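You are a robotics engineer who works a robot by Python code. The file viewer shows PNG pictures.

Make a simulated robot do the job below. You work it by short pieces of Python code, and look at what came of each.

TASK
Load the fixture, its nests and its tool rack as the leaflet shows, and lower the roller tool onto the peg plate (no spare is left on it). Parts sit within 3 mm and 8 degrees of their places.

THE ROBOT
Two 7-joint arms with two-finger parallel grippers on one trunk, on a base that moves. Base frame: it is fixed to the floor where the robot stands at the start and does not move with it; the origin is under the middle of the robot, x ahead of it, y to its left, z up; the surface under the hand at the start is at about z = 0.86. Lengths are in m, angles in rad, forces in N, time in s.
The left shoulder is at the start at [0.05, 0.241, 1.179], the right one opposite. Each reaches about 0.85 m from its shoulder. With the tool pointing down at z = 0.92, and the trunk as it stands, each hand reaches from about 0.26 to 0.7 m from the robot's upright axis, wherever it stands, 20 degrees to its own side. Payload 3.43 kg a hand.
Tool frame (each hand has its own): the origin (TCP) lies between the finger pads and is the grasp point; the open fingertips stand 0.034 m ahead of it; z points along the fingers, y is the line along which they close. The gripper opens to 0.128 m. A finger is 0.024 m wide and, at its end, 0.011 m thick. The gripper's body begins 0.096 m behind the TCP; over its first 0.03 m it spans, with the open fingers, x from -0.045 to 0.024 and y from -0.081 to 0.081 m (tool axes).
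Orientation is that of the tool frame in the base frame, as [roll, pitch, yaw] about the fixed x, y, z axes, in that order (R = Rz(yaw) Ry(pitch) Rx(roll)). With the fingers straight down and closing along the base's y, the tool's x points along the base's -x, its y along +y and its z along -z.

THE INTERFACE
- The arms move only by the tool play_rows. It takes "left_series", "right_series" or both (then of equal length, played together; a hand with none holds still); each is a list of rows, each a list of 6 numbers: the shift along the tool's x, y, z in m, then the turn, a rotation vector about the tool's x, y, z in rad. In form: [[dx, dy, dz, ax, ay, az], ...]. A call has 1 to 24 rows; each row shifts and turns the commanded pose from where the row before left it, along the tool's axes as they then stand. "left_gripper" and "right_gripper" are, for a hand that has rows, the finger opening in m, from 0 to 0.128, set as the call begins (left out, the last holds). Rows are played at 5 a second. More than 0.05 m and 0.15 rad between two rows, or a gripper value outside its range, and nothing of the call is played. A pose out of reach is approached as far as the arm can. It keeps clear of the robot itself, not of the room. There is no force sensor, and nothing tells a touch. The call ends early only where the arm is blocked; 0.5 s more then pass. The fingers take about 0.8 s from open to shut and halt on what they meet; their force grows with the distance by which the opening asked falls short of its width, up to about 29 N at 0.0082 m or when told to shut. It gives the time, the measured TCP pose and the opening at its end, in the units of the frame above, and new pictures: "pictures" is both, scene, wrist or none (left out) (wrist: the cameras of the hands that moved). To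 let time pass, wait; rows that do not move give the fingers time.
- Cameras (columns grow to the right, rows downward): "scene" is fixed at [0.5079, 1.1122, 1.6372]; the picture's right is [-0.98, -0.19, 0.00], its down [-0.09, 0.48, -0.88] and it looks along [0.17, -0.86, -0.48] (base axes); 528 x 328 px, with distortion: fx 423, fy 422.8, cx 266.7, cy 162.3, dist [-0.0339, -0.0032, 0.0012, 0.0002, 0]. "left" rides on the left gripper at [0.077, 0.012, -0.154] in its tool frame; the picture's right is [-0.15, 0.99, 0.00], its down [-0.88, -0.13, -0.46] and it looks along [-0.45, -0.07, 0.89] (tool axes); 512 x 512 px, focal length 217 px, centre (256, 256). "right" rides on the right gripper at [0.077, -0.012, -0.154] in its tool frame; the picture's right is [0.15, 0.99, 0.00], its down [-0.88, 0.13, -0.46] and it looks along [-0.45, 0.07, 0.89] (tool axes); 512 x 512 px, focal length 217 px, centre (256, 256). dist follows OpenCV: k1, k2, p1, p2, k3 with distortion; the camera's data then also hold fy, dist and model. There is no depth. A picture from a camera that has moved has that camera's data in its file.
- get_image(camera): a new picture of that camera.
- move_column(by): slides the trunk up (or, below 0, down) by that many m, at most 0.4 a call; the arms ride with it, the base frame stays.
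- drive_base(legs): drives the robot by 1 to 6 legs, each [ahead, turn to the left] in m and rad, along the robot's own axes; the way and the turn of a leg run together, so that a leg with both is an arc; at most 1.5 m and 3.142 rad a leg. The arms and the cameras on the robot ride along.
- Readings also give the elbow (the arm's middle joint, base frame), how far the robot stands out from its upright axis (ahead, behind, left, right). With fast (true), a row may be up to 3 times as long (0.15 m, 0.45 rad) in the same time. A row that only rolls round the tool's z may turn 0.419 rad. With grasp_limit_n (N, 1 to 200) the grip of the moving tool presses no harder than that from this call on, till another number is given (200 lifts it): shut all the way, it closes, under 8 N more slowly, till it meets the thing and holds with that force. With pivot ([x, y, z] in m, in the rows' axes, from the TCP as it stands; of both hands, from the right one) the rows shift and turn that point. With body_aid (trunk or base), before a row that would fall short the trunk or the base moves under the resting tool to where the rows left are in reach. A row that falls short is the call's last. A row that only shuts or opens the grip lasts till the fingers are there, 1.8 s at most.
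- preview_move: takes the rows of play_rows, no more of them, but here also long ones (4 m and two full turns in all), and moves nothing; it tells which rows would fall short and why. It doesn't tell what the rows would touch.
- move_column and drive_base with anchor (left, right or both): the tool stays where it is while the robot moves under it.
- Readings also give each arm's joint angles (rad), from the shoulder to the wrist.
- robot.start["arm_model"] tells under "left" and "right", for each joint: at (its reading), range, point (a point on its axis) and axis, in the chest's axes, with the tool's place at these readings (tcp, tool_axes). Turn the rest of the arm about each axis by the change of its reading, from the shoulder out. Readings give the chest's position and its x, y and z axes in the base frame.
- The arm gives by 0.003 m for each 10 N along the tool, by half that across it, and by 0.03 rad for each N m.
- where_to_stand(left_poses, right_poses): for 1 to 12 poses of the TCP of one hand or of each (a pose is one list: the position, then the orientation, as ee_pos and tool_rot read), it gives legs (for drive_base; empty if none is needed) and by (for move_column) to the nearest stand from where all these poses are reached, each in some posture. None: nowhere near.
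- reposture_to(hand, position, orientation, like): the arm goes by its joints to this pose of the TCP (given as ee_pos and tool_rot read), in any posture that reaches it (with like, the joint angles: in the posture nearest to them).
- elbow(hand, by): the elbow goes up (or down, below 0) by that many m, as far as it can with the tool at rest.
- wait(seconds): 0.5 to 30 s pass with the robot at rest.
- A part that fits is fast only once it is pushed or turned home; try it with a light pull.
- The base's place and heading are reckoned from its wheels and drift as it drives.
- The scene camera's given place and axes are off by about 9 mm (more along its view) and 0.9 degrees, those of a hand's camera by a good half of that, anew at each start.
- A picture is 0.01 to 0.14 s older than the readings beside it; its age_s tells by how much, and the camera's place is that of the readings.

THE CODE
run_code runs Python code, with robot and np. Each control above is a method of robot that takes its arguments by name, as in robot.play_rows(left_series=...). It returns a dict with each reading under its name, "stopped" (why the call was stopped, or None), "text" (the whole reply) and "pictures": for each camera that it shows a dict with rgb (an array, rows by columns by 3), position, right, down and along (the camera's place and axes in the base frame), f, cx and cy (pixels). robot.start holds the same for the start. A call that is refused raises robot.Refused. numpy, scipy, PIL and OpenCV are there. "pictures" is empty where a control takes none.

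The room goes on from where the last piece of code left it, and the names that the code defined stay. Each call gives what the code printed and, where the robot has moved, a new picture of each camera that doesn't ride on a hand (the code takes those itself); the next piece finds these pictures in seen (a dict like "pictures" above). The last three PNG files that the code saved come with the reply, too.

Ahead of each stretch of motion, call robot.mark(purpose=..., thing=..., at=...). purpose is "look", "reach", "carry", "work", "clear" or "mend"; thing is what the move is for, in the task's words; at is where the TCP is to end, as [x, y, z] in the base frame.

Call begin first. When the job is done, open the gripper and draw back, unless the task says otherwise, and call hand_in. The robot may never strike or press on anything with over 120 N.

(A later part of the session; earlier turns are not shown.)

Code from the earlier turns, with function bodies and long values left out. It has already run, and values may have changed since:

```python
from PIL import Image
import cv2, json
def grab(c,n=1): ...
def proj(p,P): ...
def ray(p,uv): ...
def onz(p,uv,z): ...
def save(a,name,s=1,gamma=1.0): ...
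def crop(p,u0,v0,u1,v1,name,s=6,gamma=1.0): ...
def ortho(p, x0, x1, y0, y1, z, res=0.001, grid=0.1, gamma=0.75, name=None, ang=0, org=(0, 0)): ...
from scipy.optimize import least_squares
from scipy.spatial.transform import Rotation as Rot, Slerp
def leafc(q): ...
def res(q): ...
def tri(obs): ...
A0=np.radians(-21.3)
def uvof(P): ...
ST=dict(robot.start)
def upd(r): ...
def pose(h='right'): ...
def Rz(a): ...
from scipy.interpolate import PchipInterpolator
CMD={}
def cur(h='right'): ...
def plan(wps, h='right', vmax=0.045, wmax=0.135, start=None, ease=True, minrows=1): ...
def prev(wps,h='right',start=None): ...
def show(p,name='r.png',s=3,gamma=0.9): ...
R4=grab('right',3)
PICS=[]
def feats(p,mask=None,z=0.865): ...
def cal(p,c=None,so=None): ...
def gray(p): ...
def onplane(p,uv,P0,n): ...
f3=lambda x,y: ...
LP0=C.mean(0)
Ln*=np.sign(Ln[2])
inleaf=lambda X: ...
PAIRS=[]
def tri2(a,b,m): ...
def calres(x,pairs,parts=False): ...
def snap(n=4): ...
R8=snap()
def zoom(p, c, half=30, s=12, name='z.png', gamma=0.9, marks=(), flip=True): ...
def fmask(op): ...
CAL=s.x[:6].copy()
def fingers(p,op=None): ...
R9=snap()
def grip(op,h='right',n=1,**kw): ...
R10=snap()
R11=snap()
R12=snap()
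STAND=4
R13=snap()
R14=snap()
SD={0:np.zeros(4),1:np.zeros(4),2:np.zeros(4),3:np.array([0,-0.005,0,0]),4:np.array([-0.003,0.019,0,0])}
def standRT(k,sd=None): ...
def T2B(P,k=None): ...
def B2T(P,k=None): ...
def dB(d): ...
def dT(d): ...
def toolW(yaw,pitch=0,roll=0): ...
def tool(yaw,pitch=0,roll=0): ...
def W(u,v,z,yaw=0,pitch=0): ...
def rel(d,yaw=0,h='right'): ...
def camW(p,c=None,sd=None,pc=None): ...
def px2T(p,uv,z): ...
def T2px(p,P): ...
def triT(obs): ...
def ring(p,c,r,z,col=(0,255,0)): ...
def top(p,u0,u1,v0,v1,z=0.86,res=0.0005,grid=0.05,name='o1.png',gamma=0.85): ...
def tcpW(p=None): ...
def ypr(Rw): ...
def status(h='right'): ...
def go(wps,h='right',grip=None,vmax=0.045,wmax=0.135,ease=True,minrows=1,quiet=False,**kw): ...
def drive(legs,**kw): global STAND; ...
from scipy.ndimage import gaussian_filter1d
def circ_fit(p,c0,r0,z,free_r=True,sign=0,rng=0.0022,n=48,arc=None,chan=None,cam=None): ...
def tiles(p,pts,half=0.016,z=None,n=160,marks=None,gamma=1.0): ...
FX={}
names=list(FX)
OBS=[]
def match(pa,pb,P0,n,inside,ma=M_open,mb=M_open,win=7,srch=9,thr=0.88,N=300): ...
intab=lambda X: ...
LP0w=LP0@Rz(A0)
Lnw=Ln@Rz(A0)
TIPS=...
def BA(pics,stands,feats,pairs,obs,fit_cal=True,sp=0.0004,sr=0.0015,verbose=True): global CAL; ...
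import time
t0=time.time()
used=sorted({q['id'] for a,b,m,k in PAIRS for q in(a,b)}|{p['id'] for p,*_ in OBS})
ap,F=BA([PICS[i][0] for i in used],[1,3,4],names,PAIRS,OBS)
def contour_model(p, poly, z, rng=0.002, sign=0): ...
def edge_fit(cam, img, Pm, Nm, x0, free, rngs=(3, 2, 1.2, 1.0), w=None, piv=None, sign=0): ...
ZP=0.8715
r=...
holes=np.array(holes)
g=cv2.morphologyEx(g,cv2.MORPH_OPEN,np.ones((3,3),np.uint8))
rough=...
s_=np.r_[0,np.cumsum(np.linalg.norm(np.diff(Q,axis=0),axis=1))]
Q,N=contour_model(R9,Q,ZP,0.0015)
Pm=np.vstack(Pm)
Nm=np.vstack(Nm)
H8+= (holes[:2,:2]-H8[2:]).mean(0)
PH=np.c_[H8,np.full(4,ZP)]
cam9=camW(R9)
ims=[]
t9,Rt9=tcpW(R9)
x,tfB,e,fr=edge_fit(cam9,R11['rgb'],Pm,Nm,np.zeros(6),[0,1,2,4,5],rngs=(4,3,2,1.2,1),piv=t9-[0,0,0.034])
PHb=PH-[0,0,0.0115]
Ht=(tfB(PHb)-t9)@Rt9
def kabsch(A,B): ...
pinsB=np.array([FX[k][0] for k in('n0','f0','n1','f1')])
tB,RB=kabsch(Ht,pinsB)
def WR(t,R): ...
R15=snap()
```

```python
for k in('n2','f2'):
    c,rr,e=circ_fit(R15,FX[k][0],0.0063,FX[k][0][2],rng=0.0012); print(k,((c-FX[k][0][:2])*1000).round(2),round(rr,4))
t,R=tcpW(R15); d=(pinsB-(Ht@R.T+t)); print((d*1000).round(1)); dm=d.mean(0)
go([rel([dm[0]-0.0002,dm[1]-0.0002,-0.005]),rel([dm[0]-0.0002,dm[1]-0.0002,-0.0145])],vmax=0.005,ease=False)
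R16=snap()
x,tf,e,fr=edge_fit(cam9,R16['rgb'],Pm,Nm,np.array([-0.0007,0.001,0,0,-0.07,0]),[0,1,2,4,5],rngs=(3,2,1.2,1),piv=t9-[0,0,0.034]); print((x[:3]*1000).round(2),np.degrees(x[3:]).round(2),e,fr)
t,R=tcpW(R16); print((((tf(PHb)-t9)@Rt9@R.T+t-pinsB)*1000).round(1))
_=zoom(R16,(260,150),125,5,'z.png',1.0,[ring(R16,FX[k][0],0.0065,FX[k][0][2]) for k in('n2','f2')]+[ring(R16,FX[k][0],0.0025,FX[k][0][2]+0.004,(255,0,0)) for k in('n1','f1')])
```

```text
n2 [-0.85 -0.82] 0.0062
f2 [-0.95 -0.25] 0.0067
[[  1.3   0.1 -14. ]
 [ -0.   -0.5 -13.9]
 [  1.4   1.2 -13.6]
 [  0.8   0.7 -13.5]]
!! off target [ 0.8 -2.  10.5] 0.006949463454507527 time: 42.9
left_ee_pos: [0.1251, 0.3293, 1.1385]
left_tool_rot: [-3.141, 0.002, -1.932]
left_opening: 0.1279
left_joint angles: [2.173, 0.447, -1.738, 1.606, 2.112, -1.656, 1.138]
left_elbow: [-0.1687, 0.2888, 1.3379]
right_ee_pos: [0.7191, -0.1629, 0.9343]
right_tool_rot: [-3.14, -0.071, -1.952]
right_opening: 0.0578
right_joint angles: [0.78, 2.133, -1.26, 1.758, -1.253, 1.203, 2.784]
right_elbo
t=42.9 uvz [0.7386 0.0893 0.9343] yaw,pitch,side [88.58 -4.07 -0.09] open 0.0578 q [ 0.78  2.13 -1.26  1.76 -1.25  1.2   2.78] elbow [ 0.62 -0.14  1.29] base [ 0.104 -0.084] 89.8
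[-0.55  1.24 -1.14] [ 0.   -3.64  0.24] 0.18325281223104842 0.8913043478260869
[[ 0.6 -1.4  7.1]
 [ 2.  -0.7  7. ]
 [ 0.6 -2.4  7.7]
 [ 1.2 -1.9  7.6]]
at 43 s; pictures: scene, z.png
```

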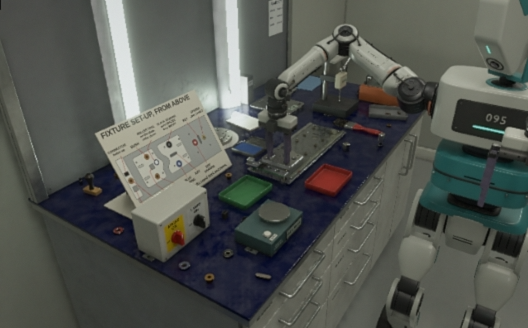

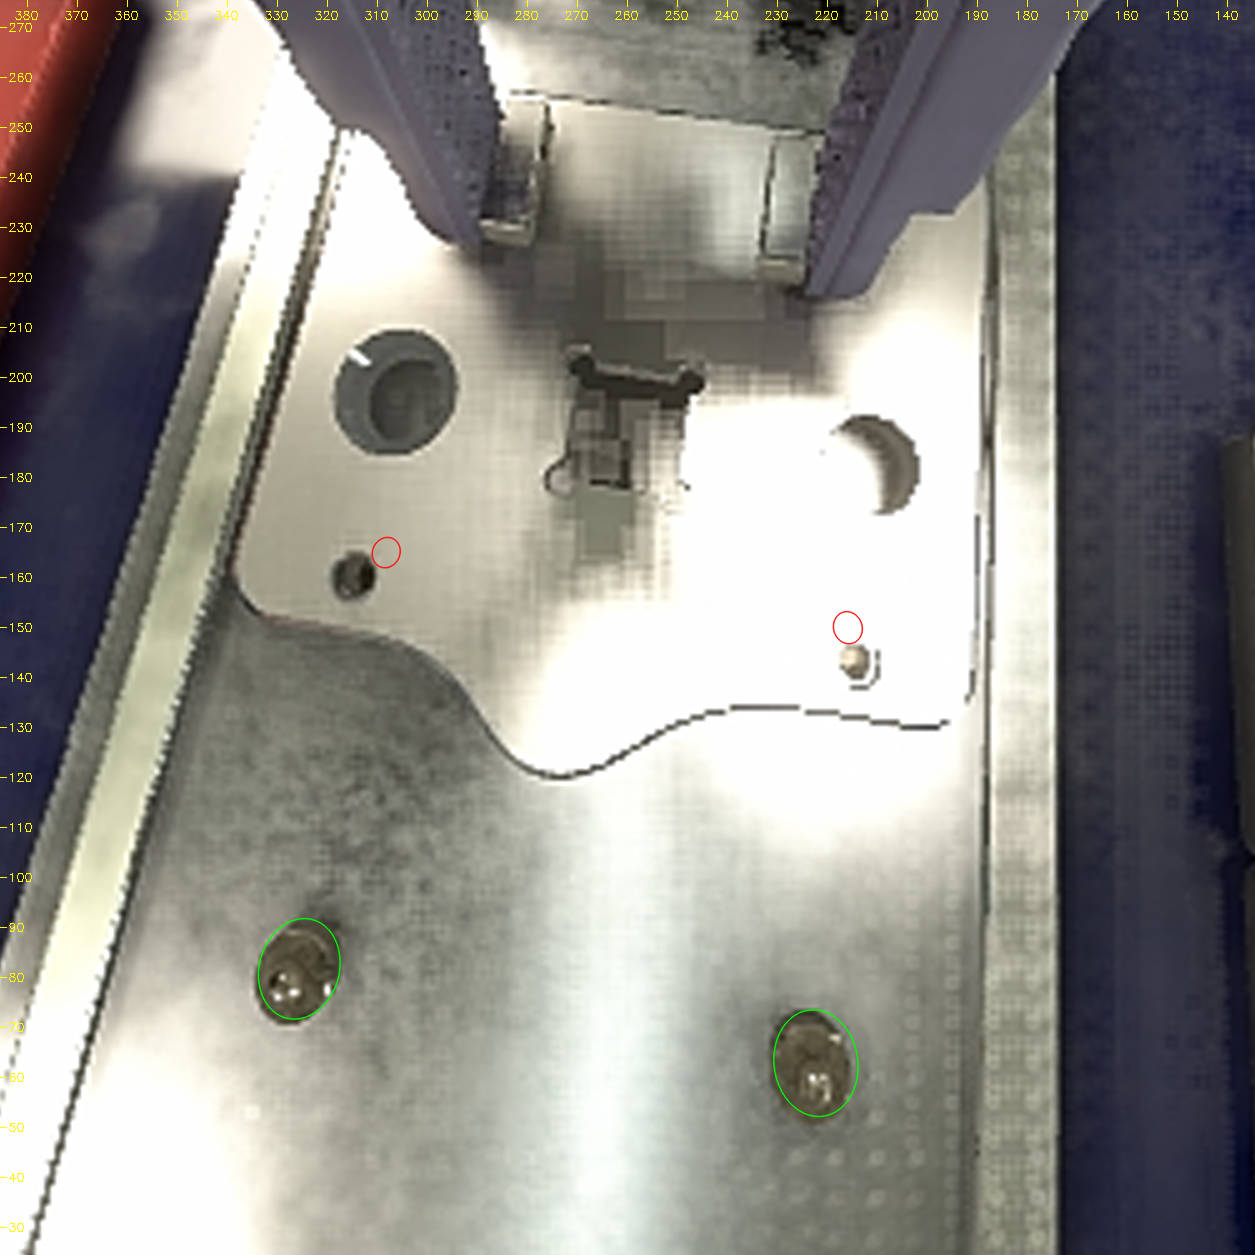

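```python
print(ST['text'])
ims=[]
for p in (R15,R16):
    ims.append(np.hstack([zoom(p,c,14,14,None,1.0) for c in [(314,160),(214,143),T2px(p,FX['n2'][0]),T2px(p,FX['f2'][0])]]))
ims.append(np.hstack([zoom(p,T2px(p,FX[k][0]),14,14,None,1.0) for p,k in [(R14,'n3'),(R14,'n2'),(R14,'f2'),(R4,'f2')]]))
Image.fromarray(np.vstack(ims)).save('z.png')
for k in('n2','f2'):
    c,rr,e=circ_fit(R16,FX[k][0],0.0063,FX[k][0][2],rng=0.0015); print(k,((c-FX[k][0][:2])*1000).round(2),round(rr,4))
```

```text
time: 42.9
left_ee_pos: [0.1251, 0.3293, 1.1385]
left_tool_rot: [-3.141, 0.002, -1.932]
left_opening: 0.1279
left_joint angles: [2.173, 0.447, -1.738, 1.606, 2.112, -1.656, 1.138]
left_elbow: [-0.1687, 0.2888, 1.3379]
right_ee_pos: [0.7191, -0.1629, 0.9343]
right_tool_rot: [-3.14, -0.071, -1.952]
right_opening: 0.0578
right_joint angles: [0.78, 2.133, -1.26, 1.758, -1.253, 1.203, 2.784]
right_elbow: [0.5245, -0.3345, 1.289]
right joints allow a turn about the tool's z of: [0.175, -5.76]
trunk travel left (down, up): [-0.348, 0.053]
robot x, y, heading: [0.0638, -0.1038, 1.211]
stands out: [0.475, 0.28, 0.423, 0.699]
chest position: [0.062, -0.1065, 1.178]
chest axes: [[0.3544, 0.9351, 0.0008], [-0.9351, 0.3544, -0.0014], [-0.0016, -0.0003, 1.0]]
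n2 [-0.7  -1.21] 0.0061
f2 [-1.1  -0.37] 0.0066
at 43 s; pictures: z.png
```

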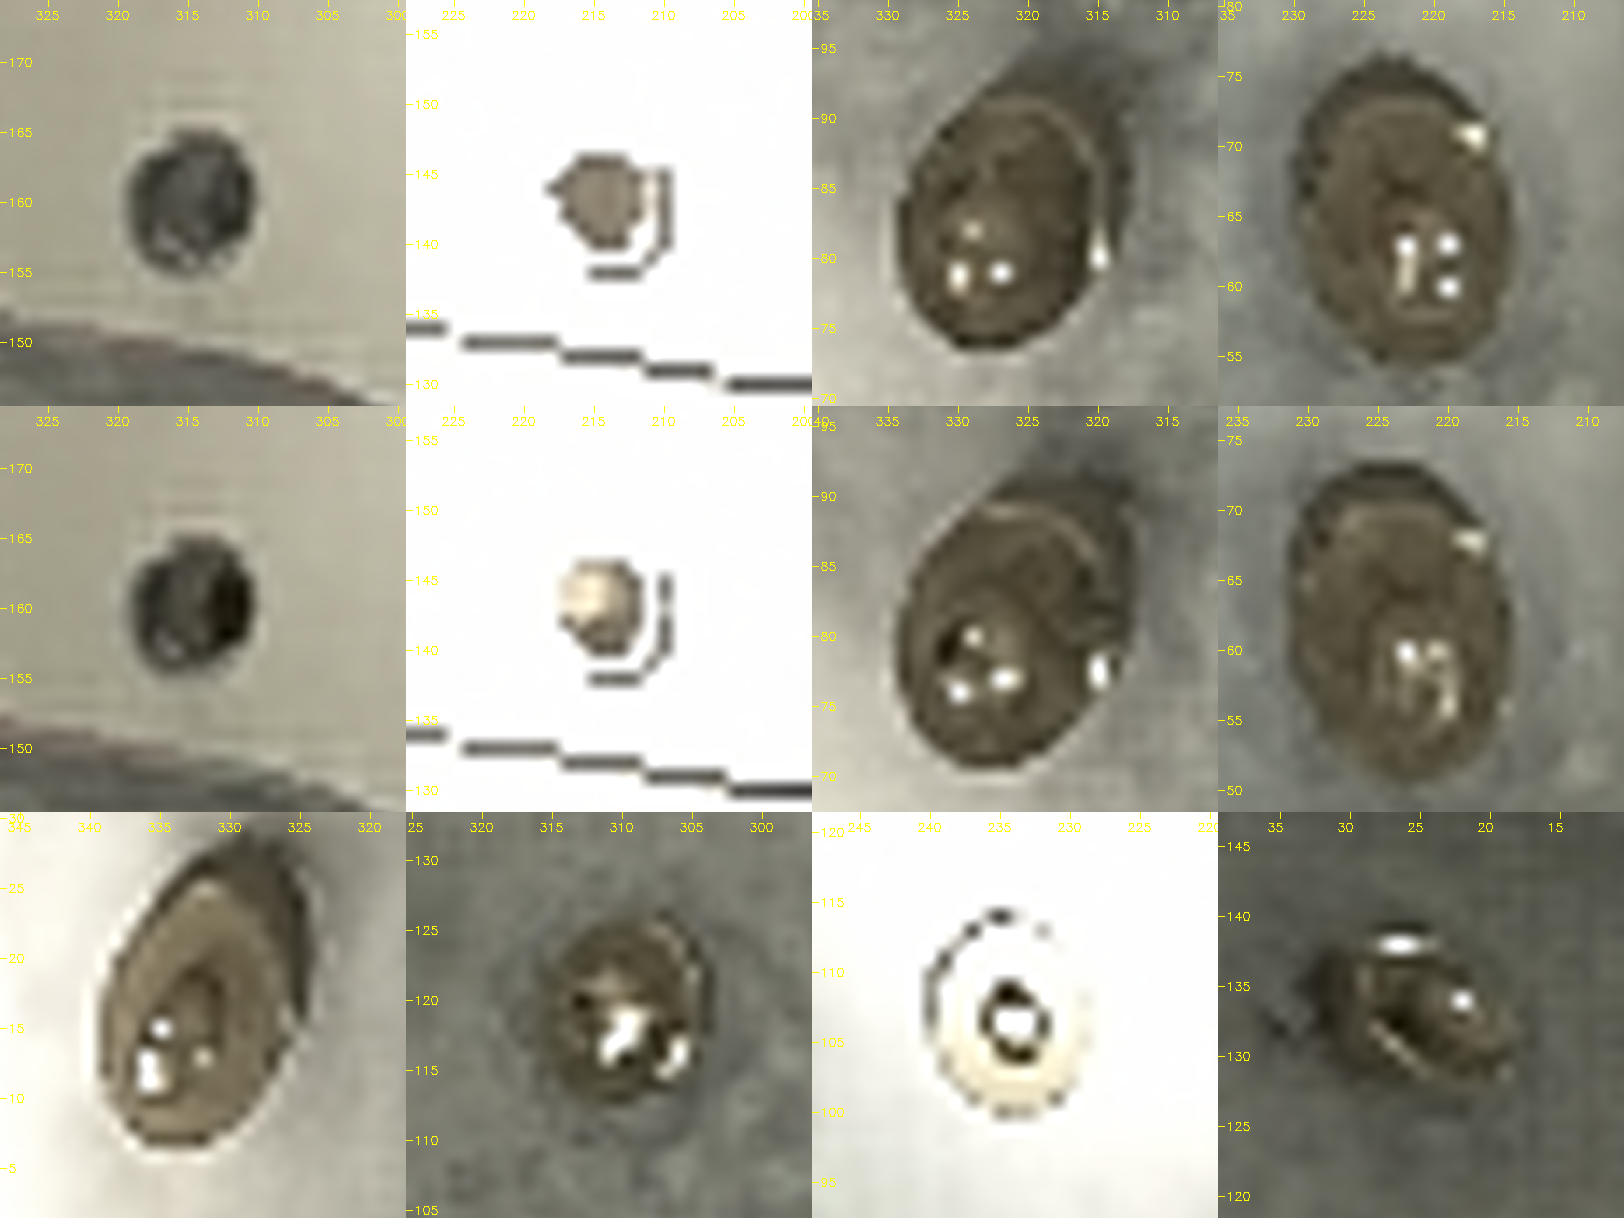

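```python
c16=camW(R16); print(c16['position'])
for z in (0.875,0.878,0.881,0.884,0.887):
    a,b=px2T(R16,[(327,80),(222.7,60.5)],z); print(z,a.round(4),b.round(4),np.linalg.norm(a-b).round(4))
for z in (0.895,0.897,0.899):
    a,b=px2T(R16,[(314.5,160.3),(213.8,142.8)],z); print('holes',z,a.round(4),b.round(4),np.linalg.norm(a-b).round(4))
print('n2',triT([(R16,(327,80)),(R15,(322.3,82.3)),(R14,(309.8,119))]))
print('f2',triT([(R16,(222.7,60.5)),(R15,(221.3,64)),(R14,(234.2,106.7))]))
# heights of matched points near the fixture
for a,b,m,k in PAIRS:
    if k=='free' and a['stand']==b['stand']:
        X=tri2(camW(a),camW(b),m); print(a['id'],b['id']); print(' '.join(f'({p[0]:.3f},{p[1]:.3f}):{p[2]:.4f}' for p in X[np.argsort(X[:,2])]))
S2=grab('scene',8); crop(S2,240,120,330,195,'sc1.png',12,0.8)
```

```text
[0.74660373 0.02537817 1.09130441]
0.875 [ 0.695  -0.0425  0.875 ] [ 0.7791 -0.0437  0.875 ] 0.0841
0.878 [ 0.6957 -0.0416  0.878 ] [ 0.7786 -0.0428  0.878 ] 0.0829
0.881 [ 0.6964 -0.0406  0.881 ] [ 0.7782 -0.0418  0.881 ] 0.0818
0.884 [ 0.6972 -0.0397  0.884 ] [ 0.7777 -0.0409  0.884 ] 0.0806
0.887 [ 0.6979 -0.0387  0.887 ] [ 0.7773 -0.0399  0.887 ] 0.0794
holes 0.895 [0.6963 0.0175 0.895 ] [0.7796 0.0154 0.895 ] 0.0834
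holes 0.897 [0.6968 0.0176 0.897 ] [0.7793 0.0155 0.897 ] 0.0826
holes 0.899 [0.6973 0.0177 0.899 ] [0.779  0.0156 0.899 ] 0.0817
n2 (array([ 0.6976536 , -0.0394379 ,  0.88461417]), [array([-0.5,  0. ]), array([-0.8, -0.3]), array([1. , 0.3])])
f2 (array([ 0.77822146, -0.04095019,  0.88279534]), [array([-0.4,  0.4]), array([-0.1, -0.3]), array([ 0.4, -0.1])])
4 3
(0.798,0.175):0.8046 (1.029,-0.119):0.8498 (0.984,0.225):0.8508 (0.923,-0.094):0.8508 (0.974,-0.062):0.8512 (0.982,0.176):0.8543 (0.942,-0.090):0.8549 (0.981,0.253):0.8551 (1.011,-0.134):0.8584 (0.841,0.473):0.8599 (0.794,0.463):0.8599 (0.807,0.458):0.8600 (0.916,-0.045):0.8603 (0.892,-0.042):0.8605 (0.938,-0.053):0.8607 (0.963,-0.085):0.8622 (0.942,0.642):0.8640 (0.796,0.342):0.8651 (0.924,-0.065):0.8657 (0.858,-0.075):0.8681 (0.873,-0.075):0.8702 (0.897,-0.074):0.8705 (0.784,0.102):0.8710 (0.863,-0.004):0.8718 (0.907,0.339):0.8724 (0.856,0.010):0.8726 (0.864,0.058):0.8726 (0.907,0.376):0.8727 (0.908,0.359):0.8727 (0.903,0.190):0.8729 (0.905,0.321):0.8732 (0.887,-0.006):0.8733 (0.853,0.230):0.8735 (0.904,0.262):0.8742 (0.905,0.221):0.8743 (0.904,0.204):0.8745 (0.905,0.245):0.8745 (0.904,0.276):0.8748 (0.905,0.307):0.8748 (0.801,0.349):0.8773 (0.914,0.235):0.8943 (0.912,0.278):0.8944 (0.777,0.168):0.8948 (0.949,0.410):0.8960 (0.948,0.351):0.8973 (0.936,-0.029):0.8997 (0.924,0.349):0.8999 (0.943,0.220):0.9012 (0.819,0.170):0.9015 (0.798,0.157):0.9019 (0.922,0.304):0.9036 (0.922,0.317):0.9042 (0.807,0.158):0.9065 (0.941,0.293):0.9067 (0.818,0.158):0.9069 (0.826,0.153):0.9104 (0.788,0.140):0.9106 (0.937,0.209):0.9110 (0.817,0.147):0.9126 (0.934,0.246):0.9182 (0.932,0.275):0.9194
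6 5
(1.854,-0.230):-3.5218 (0.865,-0.303):0.6582 (0.749,-0.232):0.7267 (0.711,-0.287):0.7985 (0.821,0.080):0.8127 (0.845,0.028):0.8329 (0.850,0.019):0.8384 (0.849,-0.073):0.8457 (0.944,-0.388):0.8484 (0.808,-0.183):0.8499 (0.806,-0.218):0.8536 (1.001,0.099):0.8597 (0.890,-0.041):0.8617 (0.860,-0.075):0.8619 (0.919,-0.046):0.8621 (0.936,-0.052):0.8630 (0.926,-0.071):0.8641 (0.964,0.000):0.8645 (1.007,-0.128):0.8655 (0.975,0.094):0.8668 (0.926,-0.131):0.8670 (0.776,-0.326):0.8675 (0.956,-0.075):0.8690 (0.905,-0.086):0.8701 (0.858,-0.006):0.8701 (0.809,-0.302):0.8710 (0.675,-0.290):0.8711 (0.956,0.101):0.8715 (0.963,0.060):0.8715 (0.936,-0.354):0.8719 (0.931,-0.412):0.8723 (0.781,-0.289):0.8732 (0.661,-0.298):0.8747 (0.931,-0.008):0.8750 (0.952,-0.417):0.8760 (0.659,-0.285):0.8771 (0.966,-0.392):0.8772 (0.664,-0.240):0.8773 (1.000,0.112):0.8831 (0.803,-0.191):0.8837 (0.796,-0.016):0.9148 (0.794,-0.232):0.9312 (0.779,-0.013):0.9873 (0.718,-0.055):1.2444 (0.525,-0.063):2.0508
8 7
(1.008,-0.704):0.8593 (0.805,-0.612):0.8630 (0.791,-0.616):0.8635 (0.805,-0.622):0.8638 (0.896,-0.744):0.8683 (0.941,-0.743):0.8689 (0.884,-0.665):0.8698 (0.855,-0.757):0.8701 (0.838,-0.693):0.8709 (0.899,-0.691):0.8715 (0.888,-0.735):0.8721 (0.859,-0.742):0.8724 (0.896,-0.652):0.8725 (0.943,-0.683):0.8725 (0.898,-0.664):0.8726 (0.859,-0.660):0.8727 (0.884,-0.746):0.8729 (0.880,-0.710):0.8732 (0.880,-0.690):0.8737 (0.881,-0.655):0.8739 (0.943,-0.669):0.8745 (0.942,-0.729):0.8747 (0.945,-0.496):0.8764 (0.957,-0.471):0.8788 (0.939,-0.719):0.8829
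14 13
(0.760,-0.075):0.8600 (0.888,-0.038):0.8660 (0.902,-0.045):0.8664 (0.910,-0.042):0.8664 (0.855,-0.075):0.8717 (0.855,-0.008):0.8744 (0.861,0.060):0.8751 (0.913,-0.081):0.8754 (0.752,0.169):0.8999
9 8
(0.903,-0.695):0.8160 (0.930,-0.511):0.8215 (0.886,-0.700):0.8463 (0.880,-0.532):0.8528 (0.932,-0.559):0.8546 (0.808,-0.625):0.8553 (0.806,-0.621):0.8596 (0.805,-0.610):0.8605 (0.773,-0.610):0.8606 (0.773,-0.621):0.8606 (0.803,-0.615):0.8607 (0.791,-0.620):0.8608 (1.000,-0.694):0.8616 (0.907,-0.600):0.8620 (0.888,-0.667):0.8622 (0.994,-0.705):0.8622 (0.786,-0.615):0.8627 (0.880,-0.689):0.8634 (0.784,-0.613):0.8636 (0.907,-0.482):0.8637 (0.902,-0.689):0.8645 (0.912,-0.568):0.8658 (0.887,-0.736):0.8661 (0.855,-0.759):0.8667 (0.838,-0.691):0.8667 (0.859,-0.659):0.8669 (0.924,-0.721):0.8671 (0.881,-0.660):0.8688 (0.893,-0.662):0.8698 (0.854,-0.738):0.8699 (0.855,-0.654):0.8710 (0.989,-0.712):0.8710 (0.946,-0.722):0.8716 (0.898,-0.597):0.8718 (0.879,-0.705):0.8720 (0.892,-0.649):0.8725 (0.898,-0.653):0.8726 (0.892,-0.736):0.8727 (0.897,-0.739):0.8740 (0.881,-0.655):0.8740 (0.898,-0.663):0.8742 (0.858,-0.639):0.8746 (0.886,-0.652):0.8748 (0.860,-0.740):0.8756 (0.894,-0.745):0.8770 (0.957,-0.471):0.8782 (0.885,-0.746):0.8788 (0.956,-0.466):0.8805 (0.804,-0.631):0.8842 (0.874,-0.560):0.8974
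12 7
(0.876,-0.862):0.8573 (0.829,-0.825):0.8585 (0.828,-0.897):0.8599 (0.809,-0.879):0.8605 (0.811,-0.849):0.8615 (0.822,-0.844):0.8642 (0.837,-0.841):0.8645 (0.804,-0.621):0.8655 (0.846,-0.827):0.8657 (0.788,-0.712):0.8663 (0.770,-0.687):0.8688 (0.809,-0.613):0.8689 (0.780,-0.603):0.8863 (0.750,-0.800):0.8865 (0.756,-0.783):0.8871 (0.746,-0.812):0.9057 (0.743,-0.706):0.9242
12 8
(0.850,-0.832):0.8529 (0.802,-0.795):0.8571 (0.811,-0.850):0.8592 (0.772,-0.687):0.8601 (0.875,-0.861):0.8602 (0.789,-0.713):0.8607 (0.775,-0.620):0.8624 (0.781,-0.631):0.8628 (0.790,-0.618):0.8645 (0.805,-0.620):0.8648 (0.839,-0.897):0.8688 (0.770,-0.783):0.8732
at 43 s; pictures: sc1.png
```

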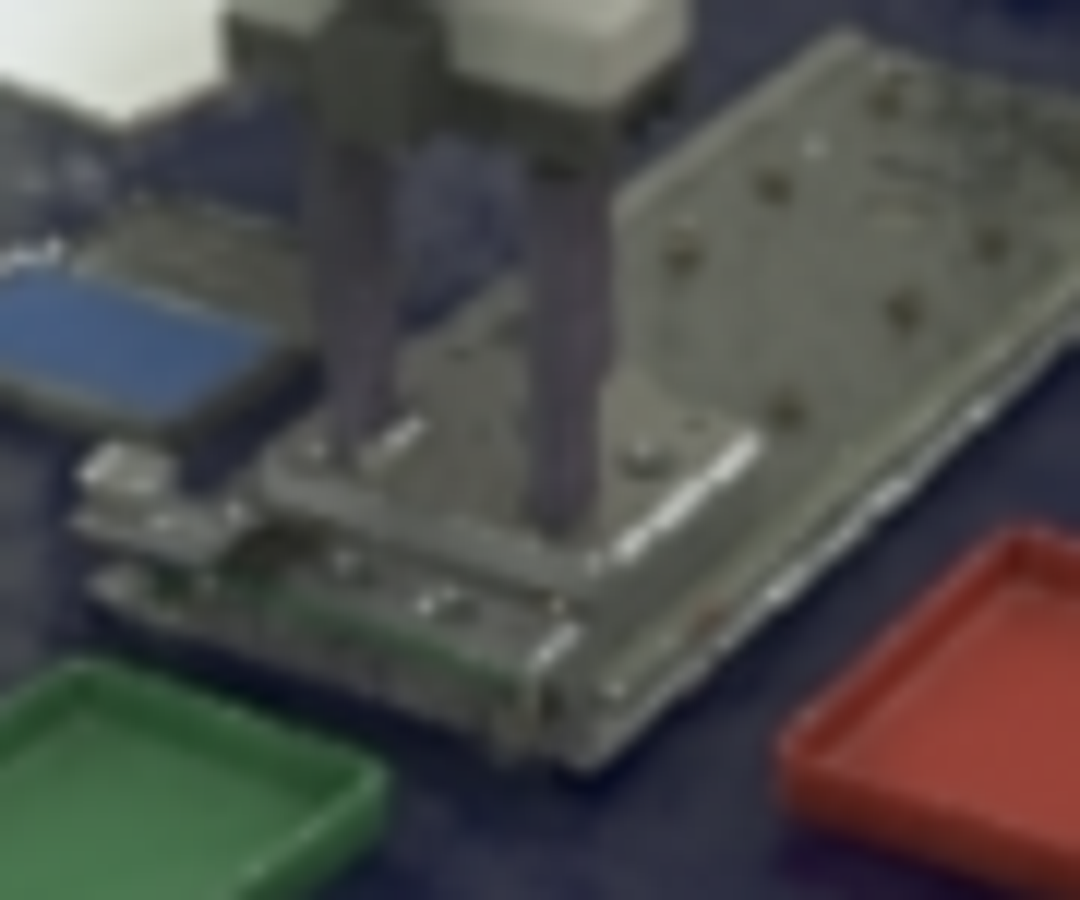

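```python
for p in (R8,R9,R10,R11,R12,R13,R14,R15,R16):
    t,R=p['tcp']; print(p['id'],((p['position']-t)@R*1000).round(2),(p['along']@R).round(4),(p['right']@R).round(4))
r=robot.get_image(camera='right'); print(r['text'])
```

```text
8 [  78.54  -12.43 -154.15] [-0.4532  0.0651  0.8889] [0.1445 0.9895 0.001 ]
9 [  76.39  -12.3  -153.57] [-0.4522  0.0656  0.8894] [0.1478 0.989  0.0021]
10 [  77.2   -13.8  -153.66] [-0.4515  0.0668  0.8898] [1.474e-01 9.892e-01 4.000e-04]
11 [  76.37  -11.42 -152.83] [-0.4497  0.0689  0.8905] [ 0.1459  0.9893 -0.0028]
12 [  76.81   -9.96 -153.28] [-0.4497  0.0667  0.8907] [ 0.1447  0.9895 -0.001 ]
13 [  77.43  -11.97 -153.6 ] [-0.4498  0.0665  0.8907] [1.471e-01 9.891e-01 4.000e-04]
14 [  79.18  -12.44 -152.67] [-0.4499  0.0664  0.8905] [ 1.448e-01  9.895e-01 -5.000e-04]
Traceback (most recent call last):
  File "code34", line 3, in <module>
    t,R=p['tcp']; print(p['id'],((p['position']-t)@R*1000).round(2),(p['along']@R).round(4),(p['right']@R).round(4))
                        ~^^^^^^
KeyError: 'id'
at 43 s; pictures: none, as the robot has not moved
```

```python
print(ST['right_ee_pos'],ST['right_tool_rot'],R16['position'])
for i in range(4):
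    r=robot.get_image(camera='right'); p=r['pictures']['right']; print(r.keys() if i==0 else '',r.get('time'),r.get('right_ee_pos'),r.get('right_tool_rot'),p['position'],p['along'],p['age_s'])
print(r['text'])
for i,(p,s_) in enumerate(PICS): p['id']=i
for p in (R15,R16):
    t,R=p['tcp']; print(p['id'],((p['position']-t)@R*1000).round(2),(p['along']@R).round(4),(p['right']@R).round(4))
```

```text
[0.7191, -0.1629, 0.9343] [-3.14, -0.071, -1.952] [ 0.7037 -0.2296  1.0917]
dict_keys(['stopped', 'text', 'taken', 'pictures']) None None None [ 0.7037 -0.2296  1.0917] [ 0.0836  0.3838 -0.9196] 0.024
 None None None [ 0.7037 -0.2296  1.0917] [ 0.0836  0.3838 -0.9196] 0.024
 None None None [ 0.7037 -0.2296  1.0917] [ 0.0836  0.3838 -0.9196] 0.024
 None None None [ 0.7037 -0.2296  1.0917] [ 0.0836  0.3838 -0.9196] 0.024
taken
15 [  78.88  -11.5  -154.63] [-0.4504  0.0678  0.8902] [ 0.1452  0.9894 -0.0019]
16 [  78.64  -10.76 -152.19] [-0.4516  0.0666  0.8897] [1.462e-01 9.893e-01 1.000e-04]
at 43 s; pictures: none, as the robot has not moved
```

```python
MS=[]
for p,s_ in PICS:
    if 'tcp' in p:
        t,R=p['tcp']; MS.append(np.r_[(p['position']-t)@R,p['along']@R,p['right']@R])
MS=np.array(MS).mean(0); print(MS.round(4))
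MT=np.array([0.0773,-0.0119,-0.1537]); al=MS[3:6]/np.linalg.norm(MS[3:6]); rt=MS[6:9]-al*(MS[6:9]@al); rt/=np.linalg.norm(rt); MR=np.stack([rt,np.cross(al,rt),al],1)
def tcp_pic(p):
    Rc=np.stack([p['right'],p['down'],p['along']],1); U,_,Vt=np.linalg.svd(Rc); R=U@Vt@MR.T
    return p['position']-R@MT,R
for p,s_ in PICS: p['tcp_read']=p.get('tcp'); p['tcp']=tcp_pic(p)
def snap(n=3):
    p=grab('right',n); p['tcp_read']=pose(); p['tcp']=tcp_pic(p); p['open']=ST['right_opening']; p['stand']=STAND; p['base']=list(ST['robot x, y, heading']); p['q']=list(ST['right_joint angles']); p['id']=len(PICS); p['cmd']=CMD.get('right'); PICS.append((p,STAND)); return p
for p in (R8,R9,R10,R11,R14,R15,R16): t,R=tcpW(p); print(p['id'],t.round(4),ypr(R))
print('cmd at 15',(tB+[0,0,0.013]).round(4),'cmd at 16',(tB+[dm[0]-0.0002,dm[1]-0.0002,0.013-0.0145]).round(4))
t9,Rt9=tcpW(R9); R9['pc']=np.zeros(6)*0+R9['pc']
def incam(p,P):  # points known in R9's camera -> W by picture p's camera
    a,b=cam9,camW(p); A=np.stack([a['right'],a['down'],a['along']],1); B=np.stack([b['right'],b['down'],b['along']],1)
    return (P-a['position'])@A@B.T+b['position']
for p in (R15,R16): print(((incam(p,tfB(PHb))-pinsB)*1000).round(1))
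```

```text
[ 7.770e-02 -1.180e-02 -1.534e-01 -4.509e-01  6.670e-02  8.901e-01
  1.460e-01  9.893e-01 -2.000e-04]
8 [ 0.9231 -0.7009  0.9951] [ 0.04  3.81 -0.01]
9 [ 0.928  -0.6978  0.9086] [-0.22  0.09 -0.27]
10 [ 0.9275 -0.6996  0.9074] [-0.25  0.04 -0.18]
11 [ 0.9202 -0.7023  0.9567] [-0.34  0.16 -0.24]
14 [0.7445 0.0634 1.0004] [ 8.811e+01 -1.000e-02 -3.000e-02]
15 [0.7356 0.0889 0.9402] [ 8.859e+01 -4.220e+00 -6.000e-02]
16 [0.7375 0.088  0.9329] [88.59 -4.02 -0.1 ]
cmd at 15 [0.7371 0.0911 0.9383] cmd at 16 [0.7378 0.0913 0.9238]
[[-2.6 -2.4 15.3]
 [-1.3 -2.1 14.9]
 [-3.  -3.5 15. ]
 [-2.4 -3.3 14.7]]
[[-0.8 -3.1  8. ]
 [ 0.5 -2.8  7.7]
 [-1.1 -4.2  7.5]
 [-0.5 -4.   7.2]]
at 43 s; pictures: none, as the robot has not moved
```

```python
robot.mark(purpose='mend',thing='peg plate',at=T2B([0.7375,0.0915,0.926]).tolist())
t15,Rt15=R15['tcp']
CMD['right']=(t15+dB([dm[0]-0.0002,dm[1]-0.0002,-0.0145]),Rt15)
go([rel([0.0,0.0,0.008]),rel([0.0012,0.0024,0.0095])],vmax=0.008,ease=False,minrows=2)
R17=snap(); t,R=tcpW(R17); print(t.round(4),ypr(R),B2T(CMD['right'][0]).round(4))
print(((incam(R17,tfB(PHb))-pinsB)*1000).round(1))
for k in('n2','f2'):
    c,rr,e=circ_fit(R17,FX[k][0],0.0063,FX[k][0][2],rng=0.0015); print(k,((c-FX[k][0][:2])*1000).round(2),round(rr,4))
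Image.fromarray(np.hstack([zoom(R17,c,14,14,None,1.0) for c in [(314,160),(214,143),T2px(R17,FX['n2'][0]),T2px(R17,FX['f2'][0])]])).save('z.png')
```

```text
t=43.5 uvz [0.7389 0.0936 0.9346] yaw,pitch,side [88.53 -4.3  -0.09] open 0.0578 q [ 0.77  2.13 -1.24  1.76 -1.25  1.22  2.79] elbow [ 0.62 -0.14  1.29] base [ 0.104 -0.084] 89.9
  rows 2 err mm [ 1.4  2.1 -0.6] deg [-0.08 -0.03 -0.07]
[0.739  0.0915 0.9335] [88.6  -4.34  0.  ] [0.7375 0.0915 0.9352]
[[ 0.6  0.   8.5]
 [ 1.9  0.4  8.1]
 [ 0.3 -1.   8.5]
 [ 0.9 -0.8  8.1]]
n2 [-0.12 -1.32] 0.0061
f2 [-0.92 -0.43] 0.0066
at 44 s; pictures: scene, z.png
```

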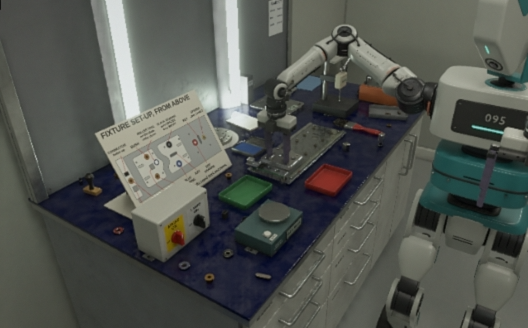

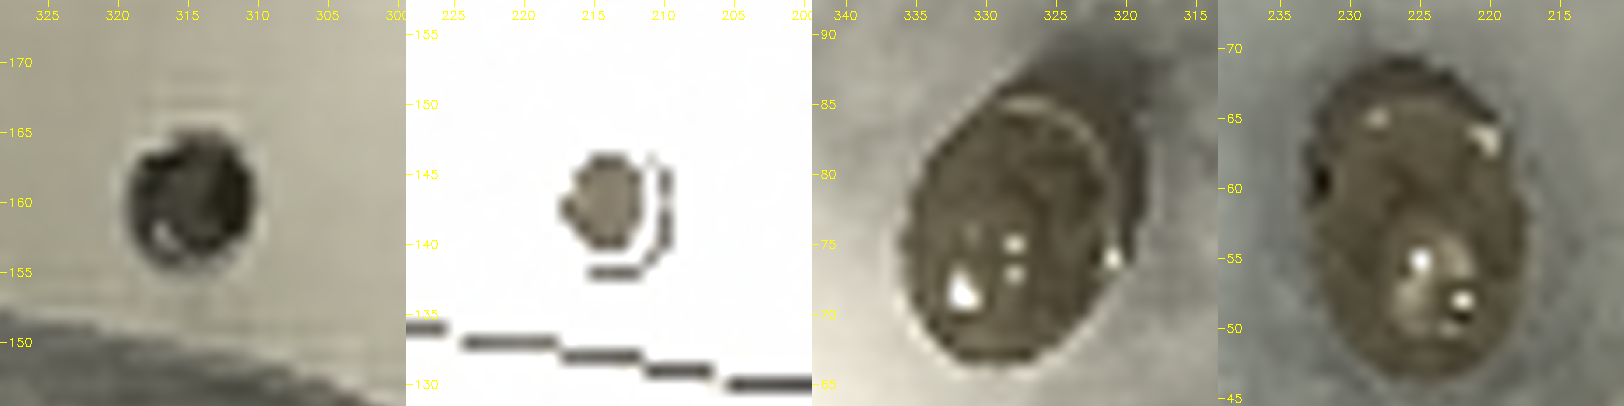

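```python
robot.mark(purpose='carry',thing='peg plate',at=T2B([0.7378,0.0915,0.926]).tolist())
go([rel([-0.0012,0.0002,-0.001]),rel([-0.0012,0.0002,-0.0075])],vmax=0.003,ease=False)
R18=snap(); t,R=tcpW(R18); print(t.round(4),ypr(R),B2T(CMD['right'][0]).round(4))
x,tf,e,fr=edge_fit(cam9,R18['rgb'],Pm,Nm,np.array([-0.0007,0.001,0,0,-0.07,0]),[0,1,2,4,5],rngs=(3,2,1.2,1),piv=t9-[0,0,0.034]); print((x[:3]*1000).round(2),np.degrees(x[3:]).round(2),e,fr)
print(((incam(R18,tfB(PHb))-pinsB)*1000).round(1))
Image.fromarray(np.hstack([zoom(R18,c,14,14,None,1.0) for c in [(314,160),(214,143),T2px(R18,FX['n2'][0]),T2px(R18,FX['f2'][0])]])).save('z.png')
```

```text
t=44.4 uvz [0.7372 0.0936 0.9278] yaw,pitch,side [88.76 -4.18 -0.15] open 0.0578 q [ 0.77  2.12 -1.26  1.76 -1.26  1.19  2.8 ] elbow [ 0.62 -0.14  1.28] base [ 0.104 -0.084] 89.9
  rows 3 err mm [0.9 1.9 0.1] deg [ 0.03 -0.09  0.17]
[0.7387 0.0919 0.9274] [88.89 -4.13 -0.13] [0.7363 0.0917 0.9277]
[-0.53  1.32 -1.21] [ 0.   -3.63  0.33] 0.19527632219892535 0.8478260869565217
[[ 0.4  0.4  2.4]
 [ 1.8  1.2  2.2]
 [ 0.5 -0.6  2. ]
 [ 1.1  0.   1.8]]
at 44 s; pictures: scene, z.png
```

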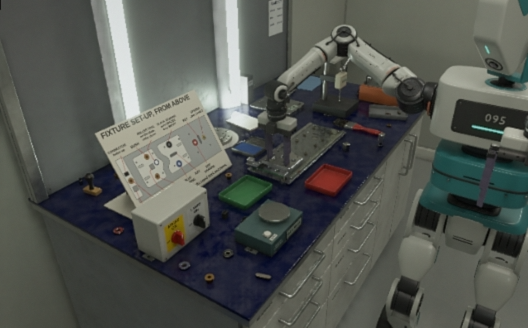

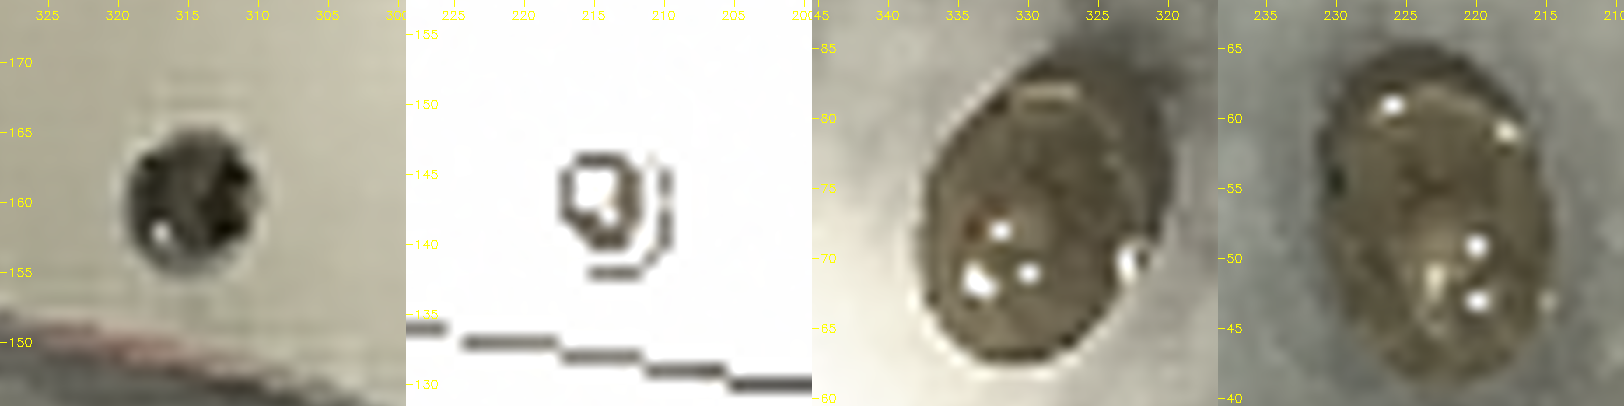

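```python
go([rel([0.0006,0,-0.004])],vmax=0.003,ease=False)
R19=snap(); t,R=tcpW(R19); print(t.round(4),ypr(R),B2T(CMD['right'][0]).round(4))
x,tf,e,fr=edge_fit(cam9,R19['rgb'],Pm,Nm,np.array([-0.0007,0.001,0,0,-0.07,0]),[0,1,2,4,5],rngs=(3,2,1.2,1),piv=t9-[0,0,0.034]); print((x[:3]*1000).round(2),np.degrees(x[3:]).round(2),e,fr)
print(((incam(R19,tfB(PHb))-pinsB)*1000).round(1))
Image.fromarray(np.hstack([zoom(R19,c,14,14,None,1.0) for c in [(314,160),(214,143),T2px(R19,FX['n2'][0]),T2px(R19,FX['f2'][0])]])).save('z.png')
```

```text
t=44.9 uvz [0.7375 0.0935 0.9277] yaw,pitch,side [88.75 -3.9  -0.09] open 0.0578 q [ 0.77  2.12 -1.26  1.76 -1.26  1.19  2.79] elbow [ 0.62 -0.14  1.29] base [ 0.104 -0.084] 89.9
  rows 2 err mm [0.6 1.8 4. ] deg [ 0.32 -0.04  0.16]
[0.7379 0.0919 0.9273] [ 8.881e+01 -3.880e+00  7.000e-02] [0.7369 0.0917 0.9237]
[-0.52  1.31 -1.22] [ 0.   -3.66  0.32] 0.20347583879280837 0.8565217391304348
[[-0.5  0.7  2.5]
 [ 0.8  1.4  2. ]
 [-0.5 -0.4  1.8]
 [ 0.1  0.2  1.3]]
at 45 s; pictures: scene, z.png
```

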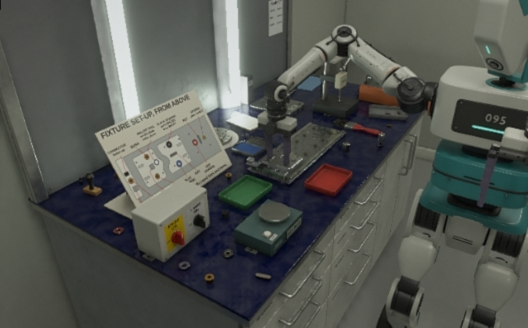

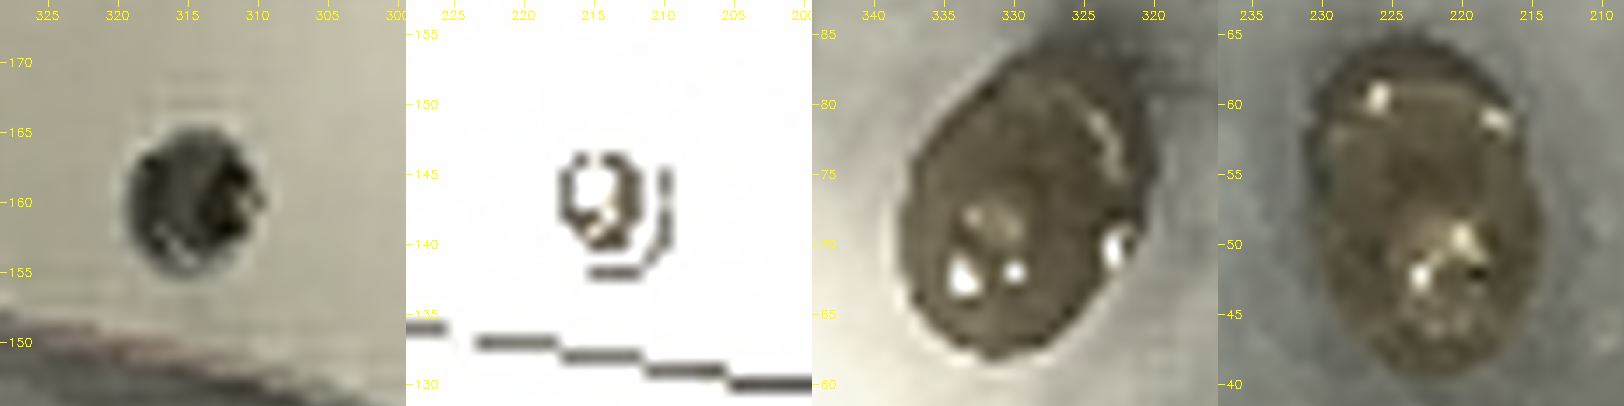

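```python
robot.mark(purpose='clear',thing='peg plate',at=T2B([0.60,0.06,1.16]).tolist())
go([rel([0,0,0.0035])],grip=0.072,minrows=3,ease=False,quiet=True)
go([rel([0,0,0.04]),W(0.72,0.08,1.02,-255,0)],grip=0.072)
R20=snap(); show(R20,s=2)
_=top(R20,0.62,0.86,-0.08,0.2,0.891,0.00025,0.02,gamma=1.1)
```

```text
t=47.7 uvz [0.7212 0.0835 1.0197] yaw,pitch,side [ 1.0519e+02 -6.0000e-02 -9.0000e-02] open 0.0717 q [ 0.89  2.29 -1.12  1.84 -1.18  1.38  2.48] elbow [ 0.59 -0.18  1.31] base [ 0.104 -0.084] 89.9
  rows 5 err mm [ 1.2  3.5 -0.3] deg [-0.03 -0.1   0.19]
at 48 s; pictures: scene, r.png, o1.png
```

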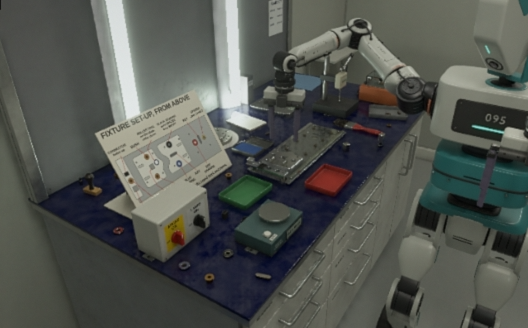

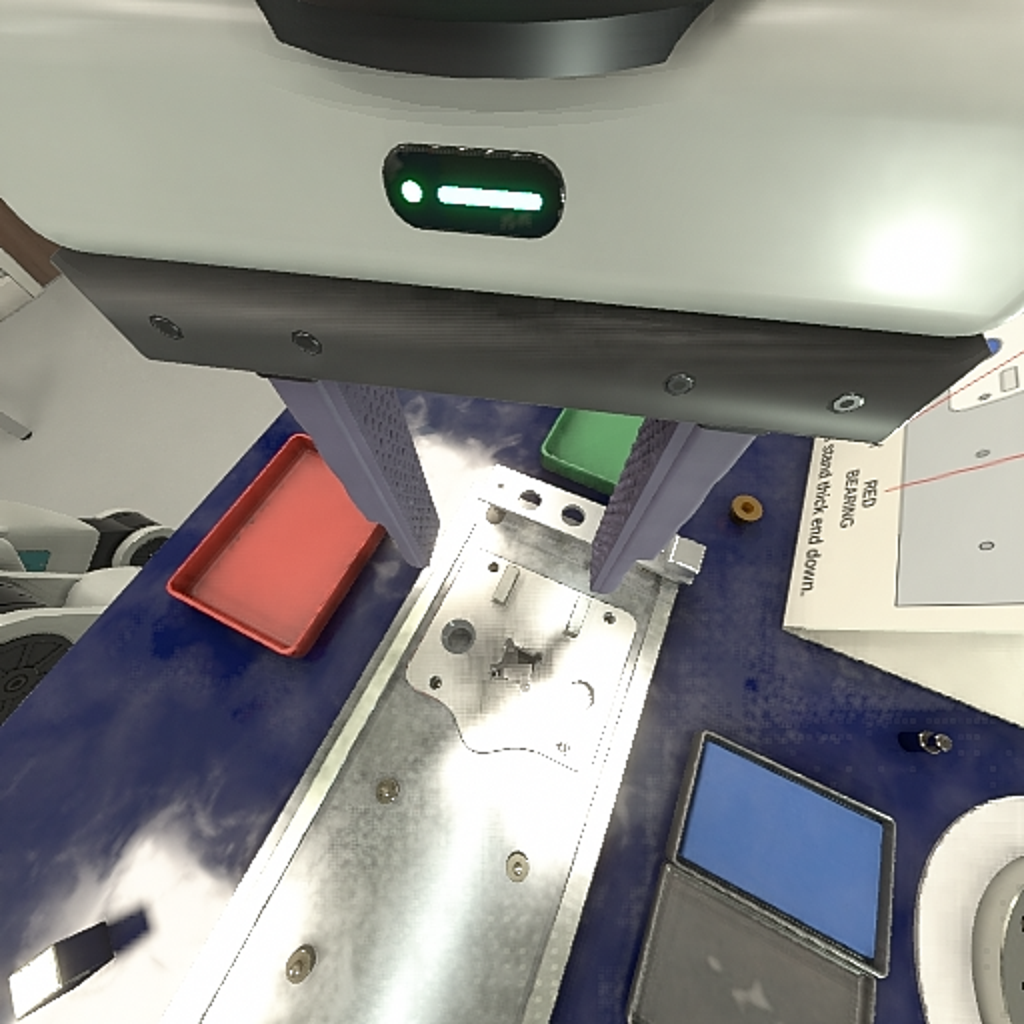

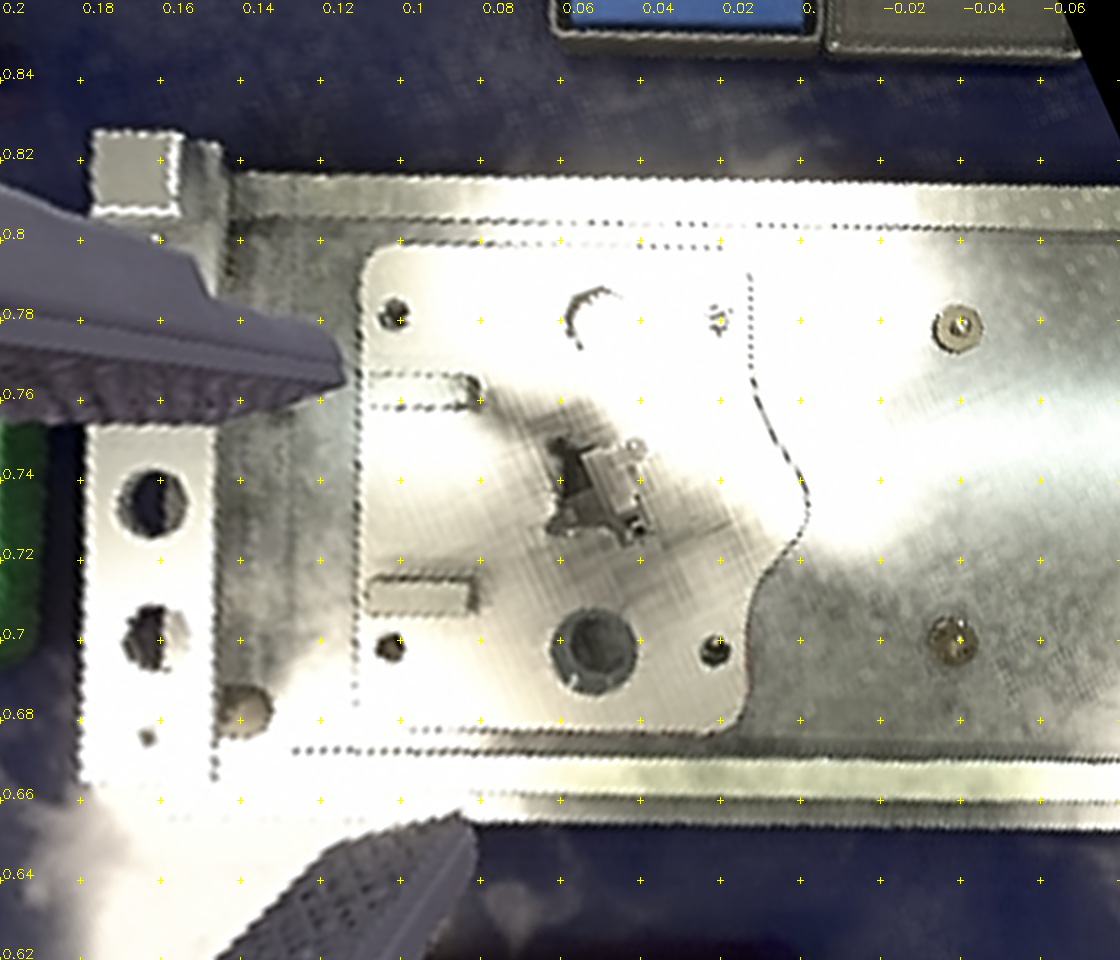

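```python
def resync():
    p=grab('right',1); CMD['right']=tcp_pic(p)
def drive(legs,**kw):
    global STAND
    r=upd(robot.drive_base(legs=legs,**kw)); SD[STAND+1]=SD[STAND].copy(); STAND+=1; resync(); status(); return r
robot.mark(purpose='reach',thing='bearing plate',at=T2B([1.089,-0.652,0.903]).tolist())
go([W(0.63,0.03,1.15,-170,-12)],grip=0.06)
R21=snap(); show(R21,'r0.png',2)
drive([[-0.77,0]])
R22=snap(); show(R22,s=2)
_=top(R22,0.35,1.0,-1.0,-0.3,0.86,0.0006,0.05)
```

```text
t=50.8 uvz [0.6303 0.0325 1.1511] yaw,pitch,side [-1.6998e+02 -1.2260e+01  1.5000e-01] open 0.0594 q [ 1.19  2.5  -0.7   2.18 -1.15  1.81  1.25] elbow [ 0.54 -0.26  1.28] base [ 0.104 -0.084] 89.9
  rows 13 err mm [0.3 2.5 1.1] deg [-0.1  -0.28  0.02]
t=55.0 uvz [ 0.632  -0.7468  1.1489] yaw,pitch,side [-169.48  -12.32    0.2 ] open 0.0594 q [ 1.19  2.5  -0.7   2.18 -1.15  1.81  1.25] elbow [ 0.54 -1.03  1.28] base [ 0.105 -0.872] 90.3
at 55 s; pictures: scene, r0.png, r.png, o1.png
```

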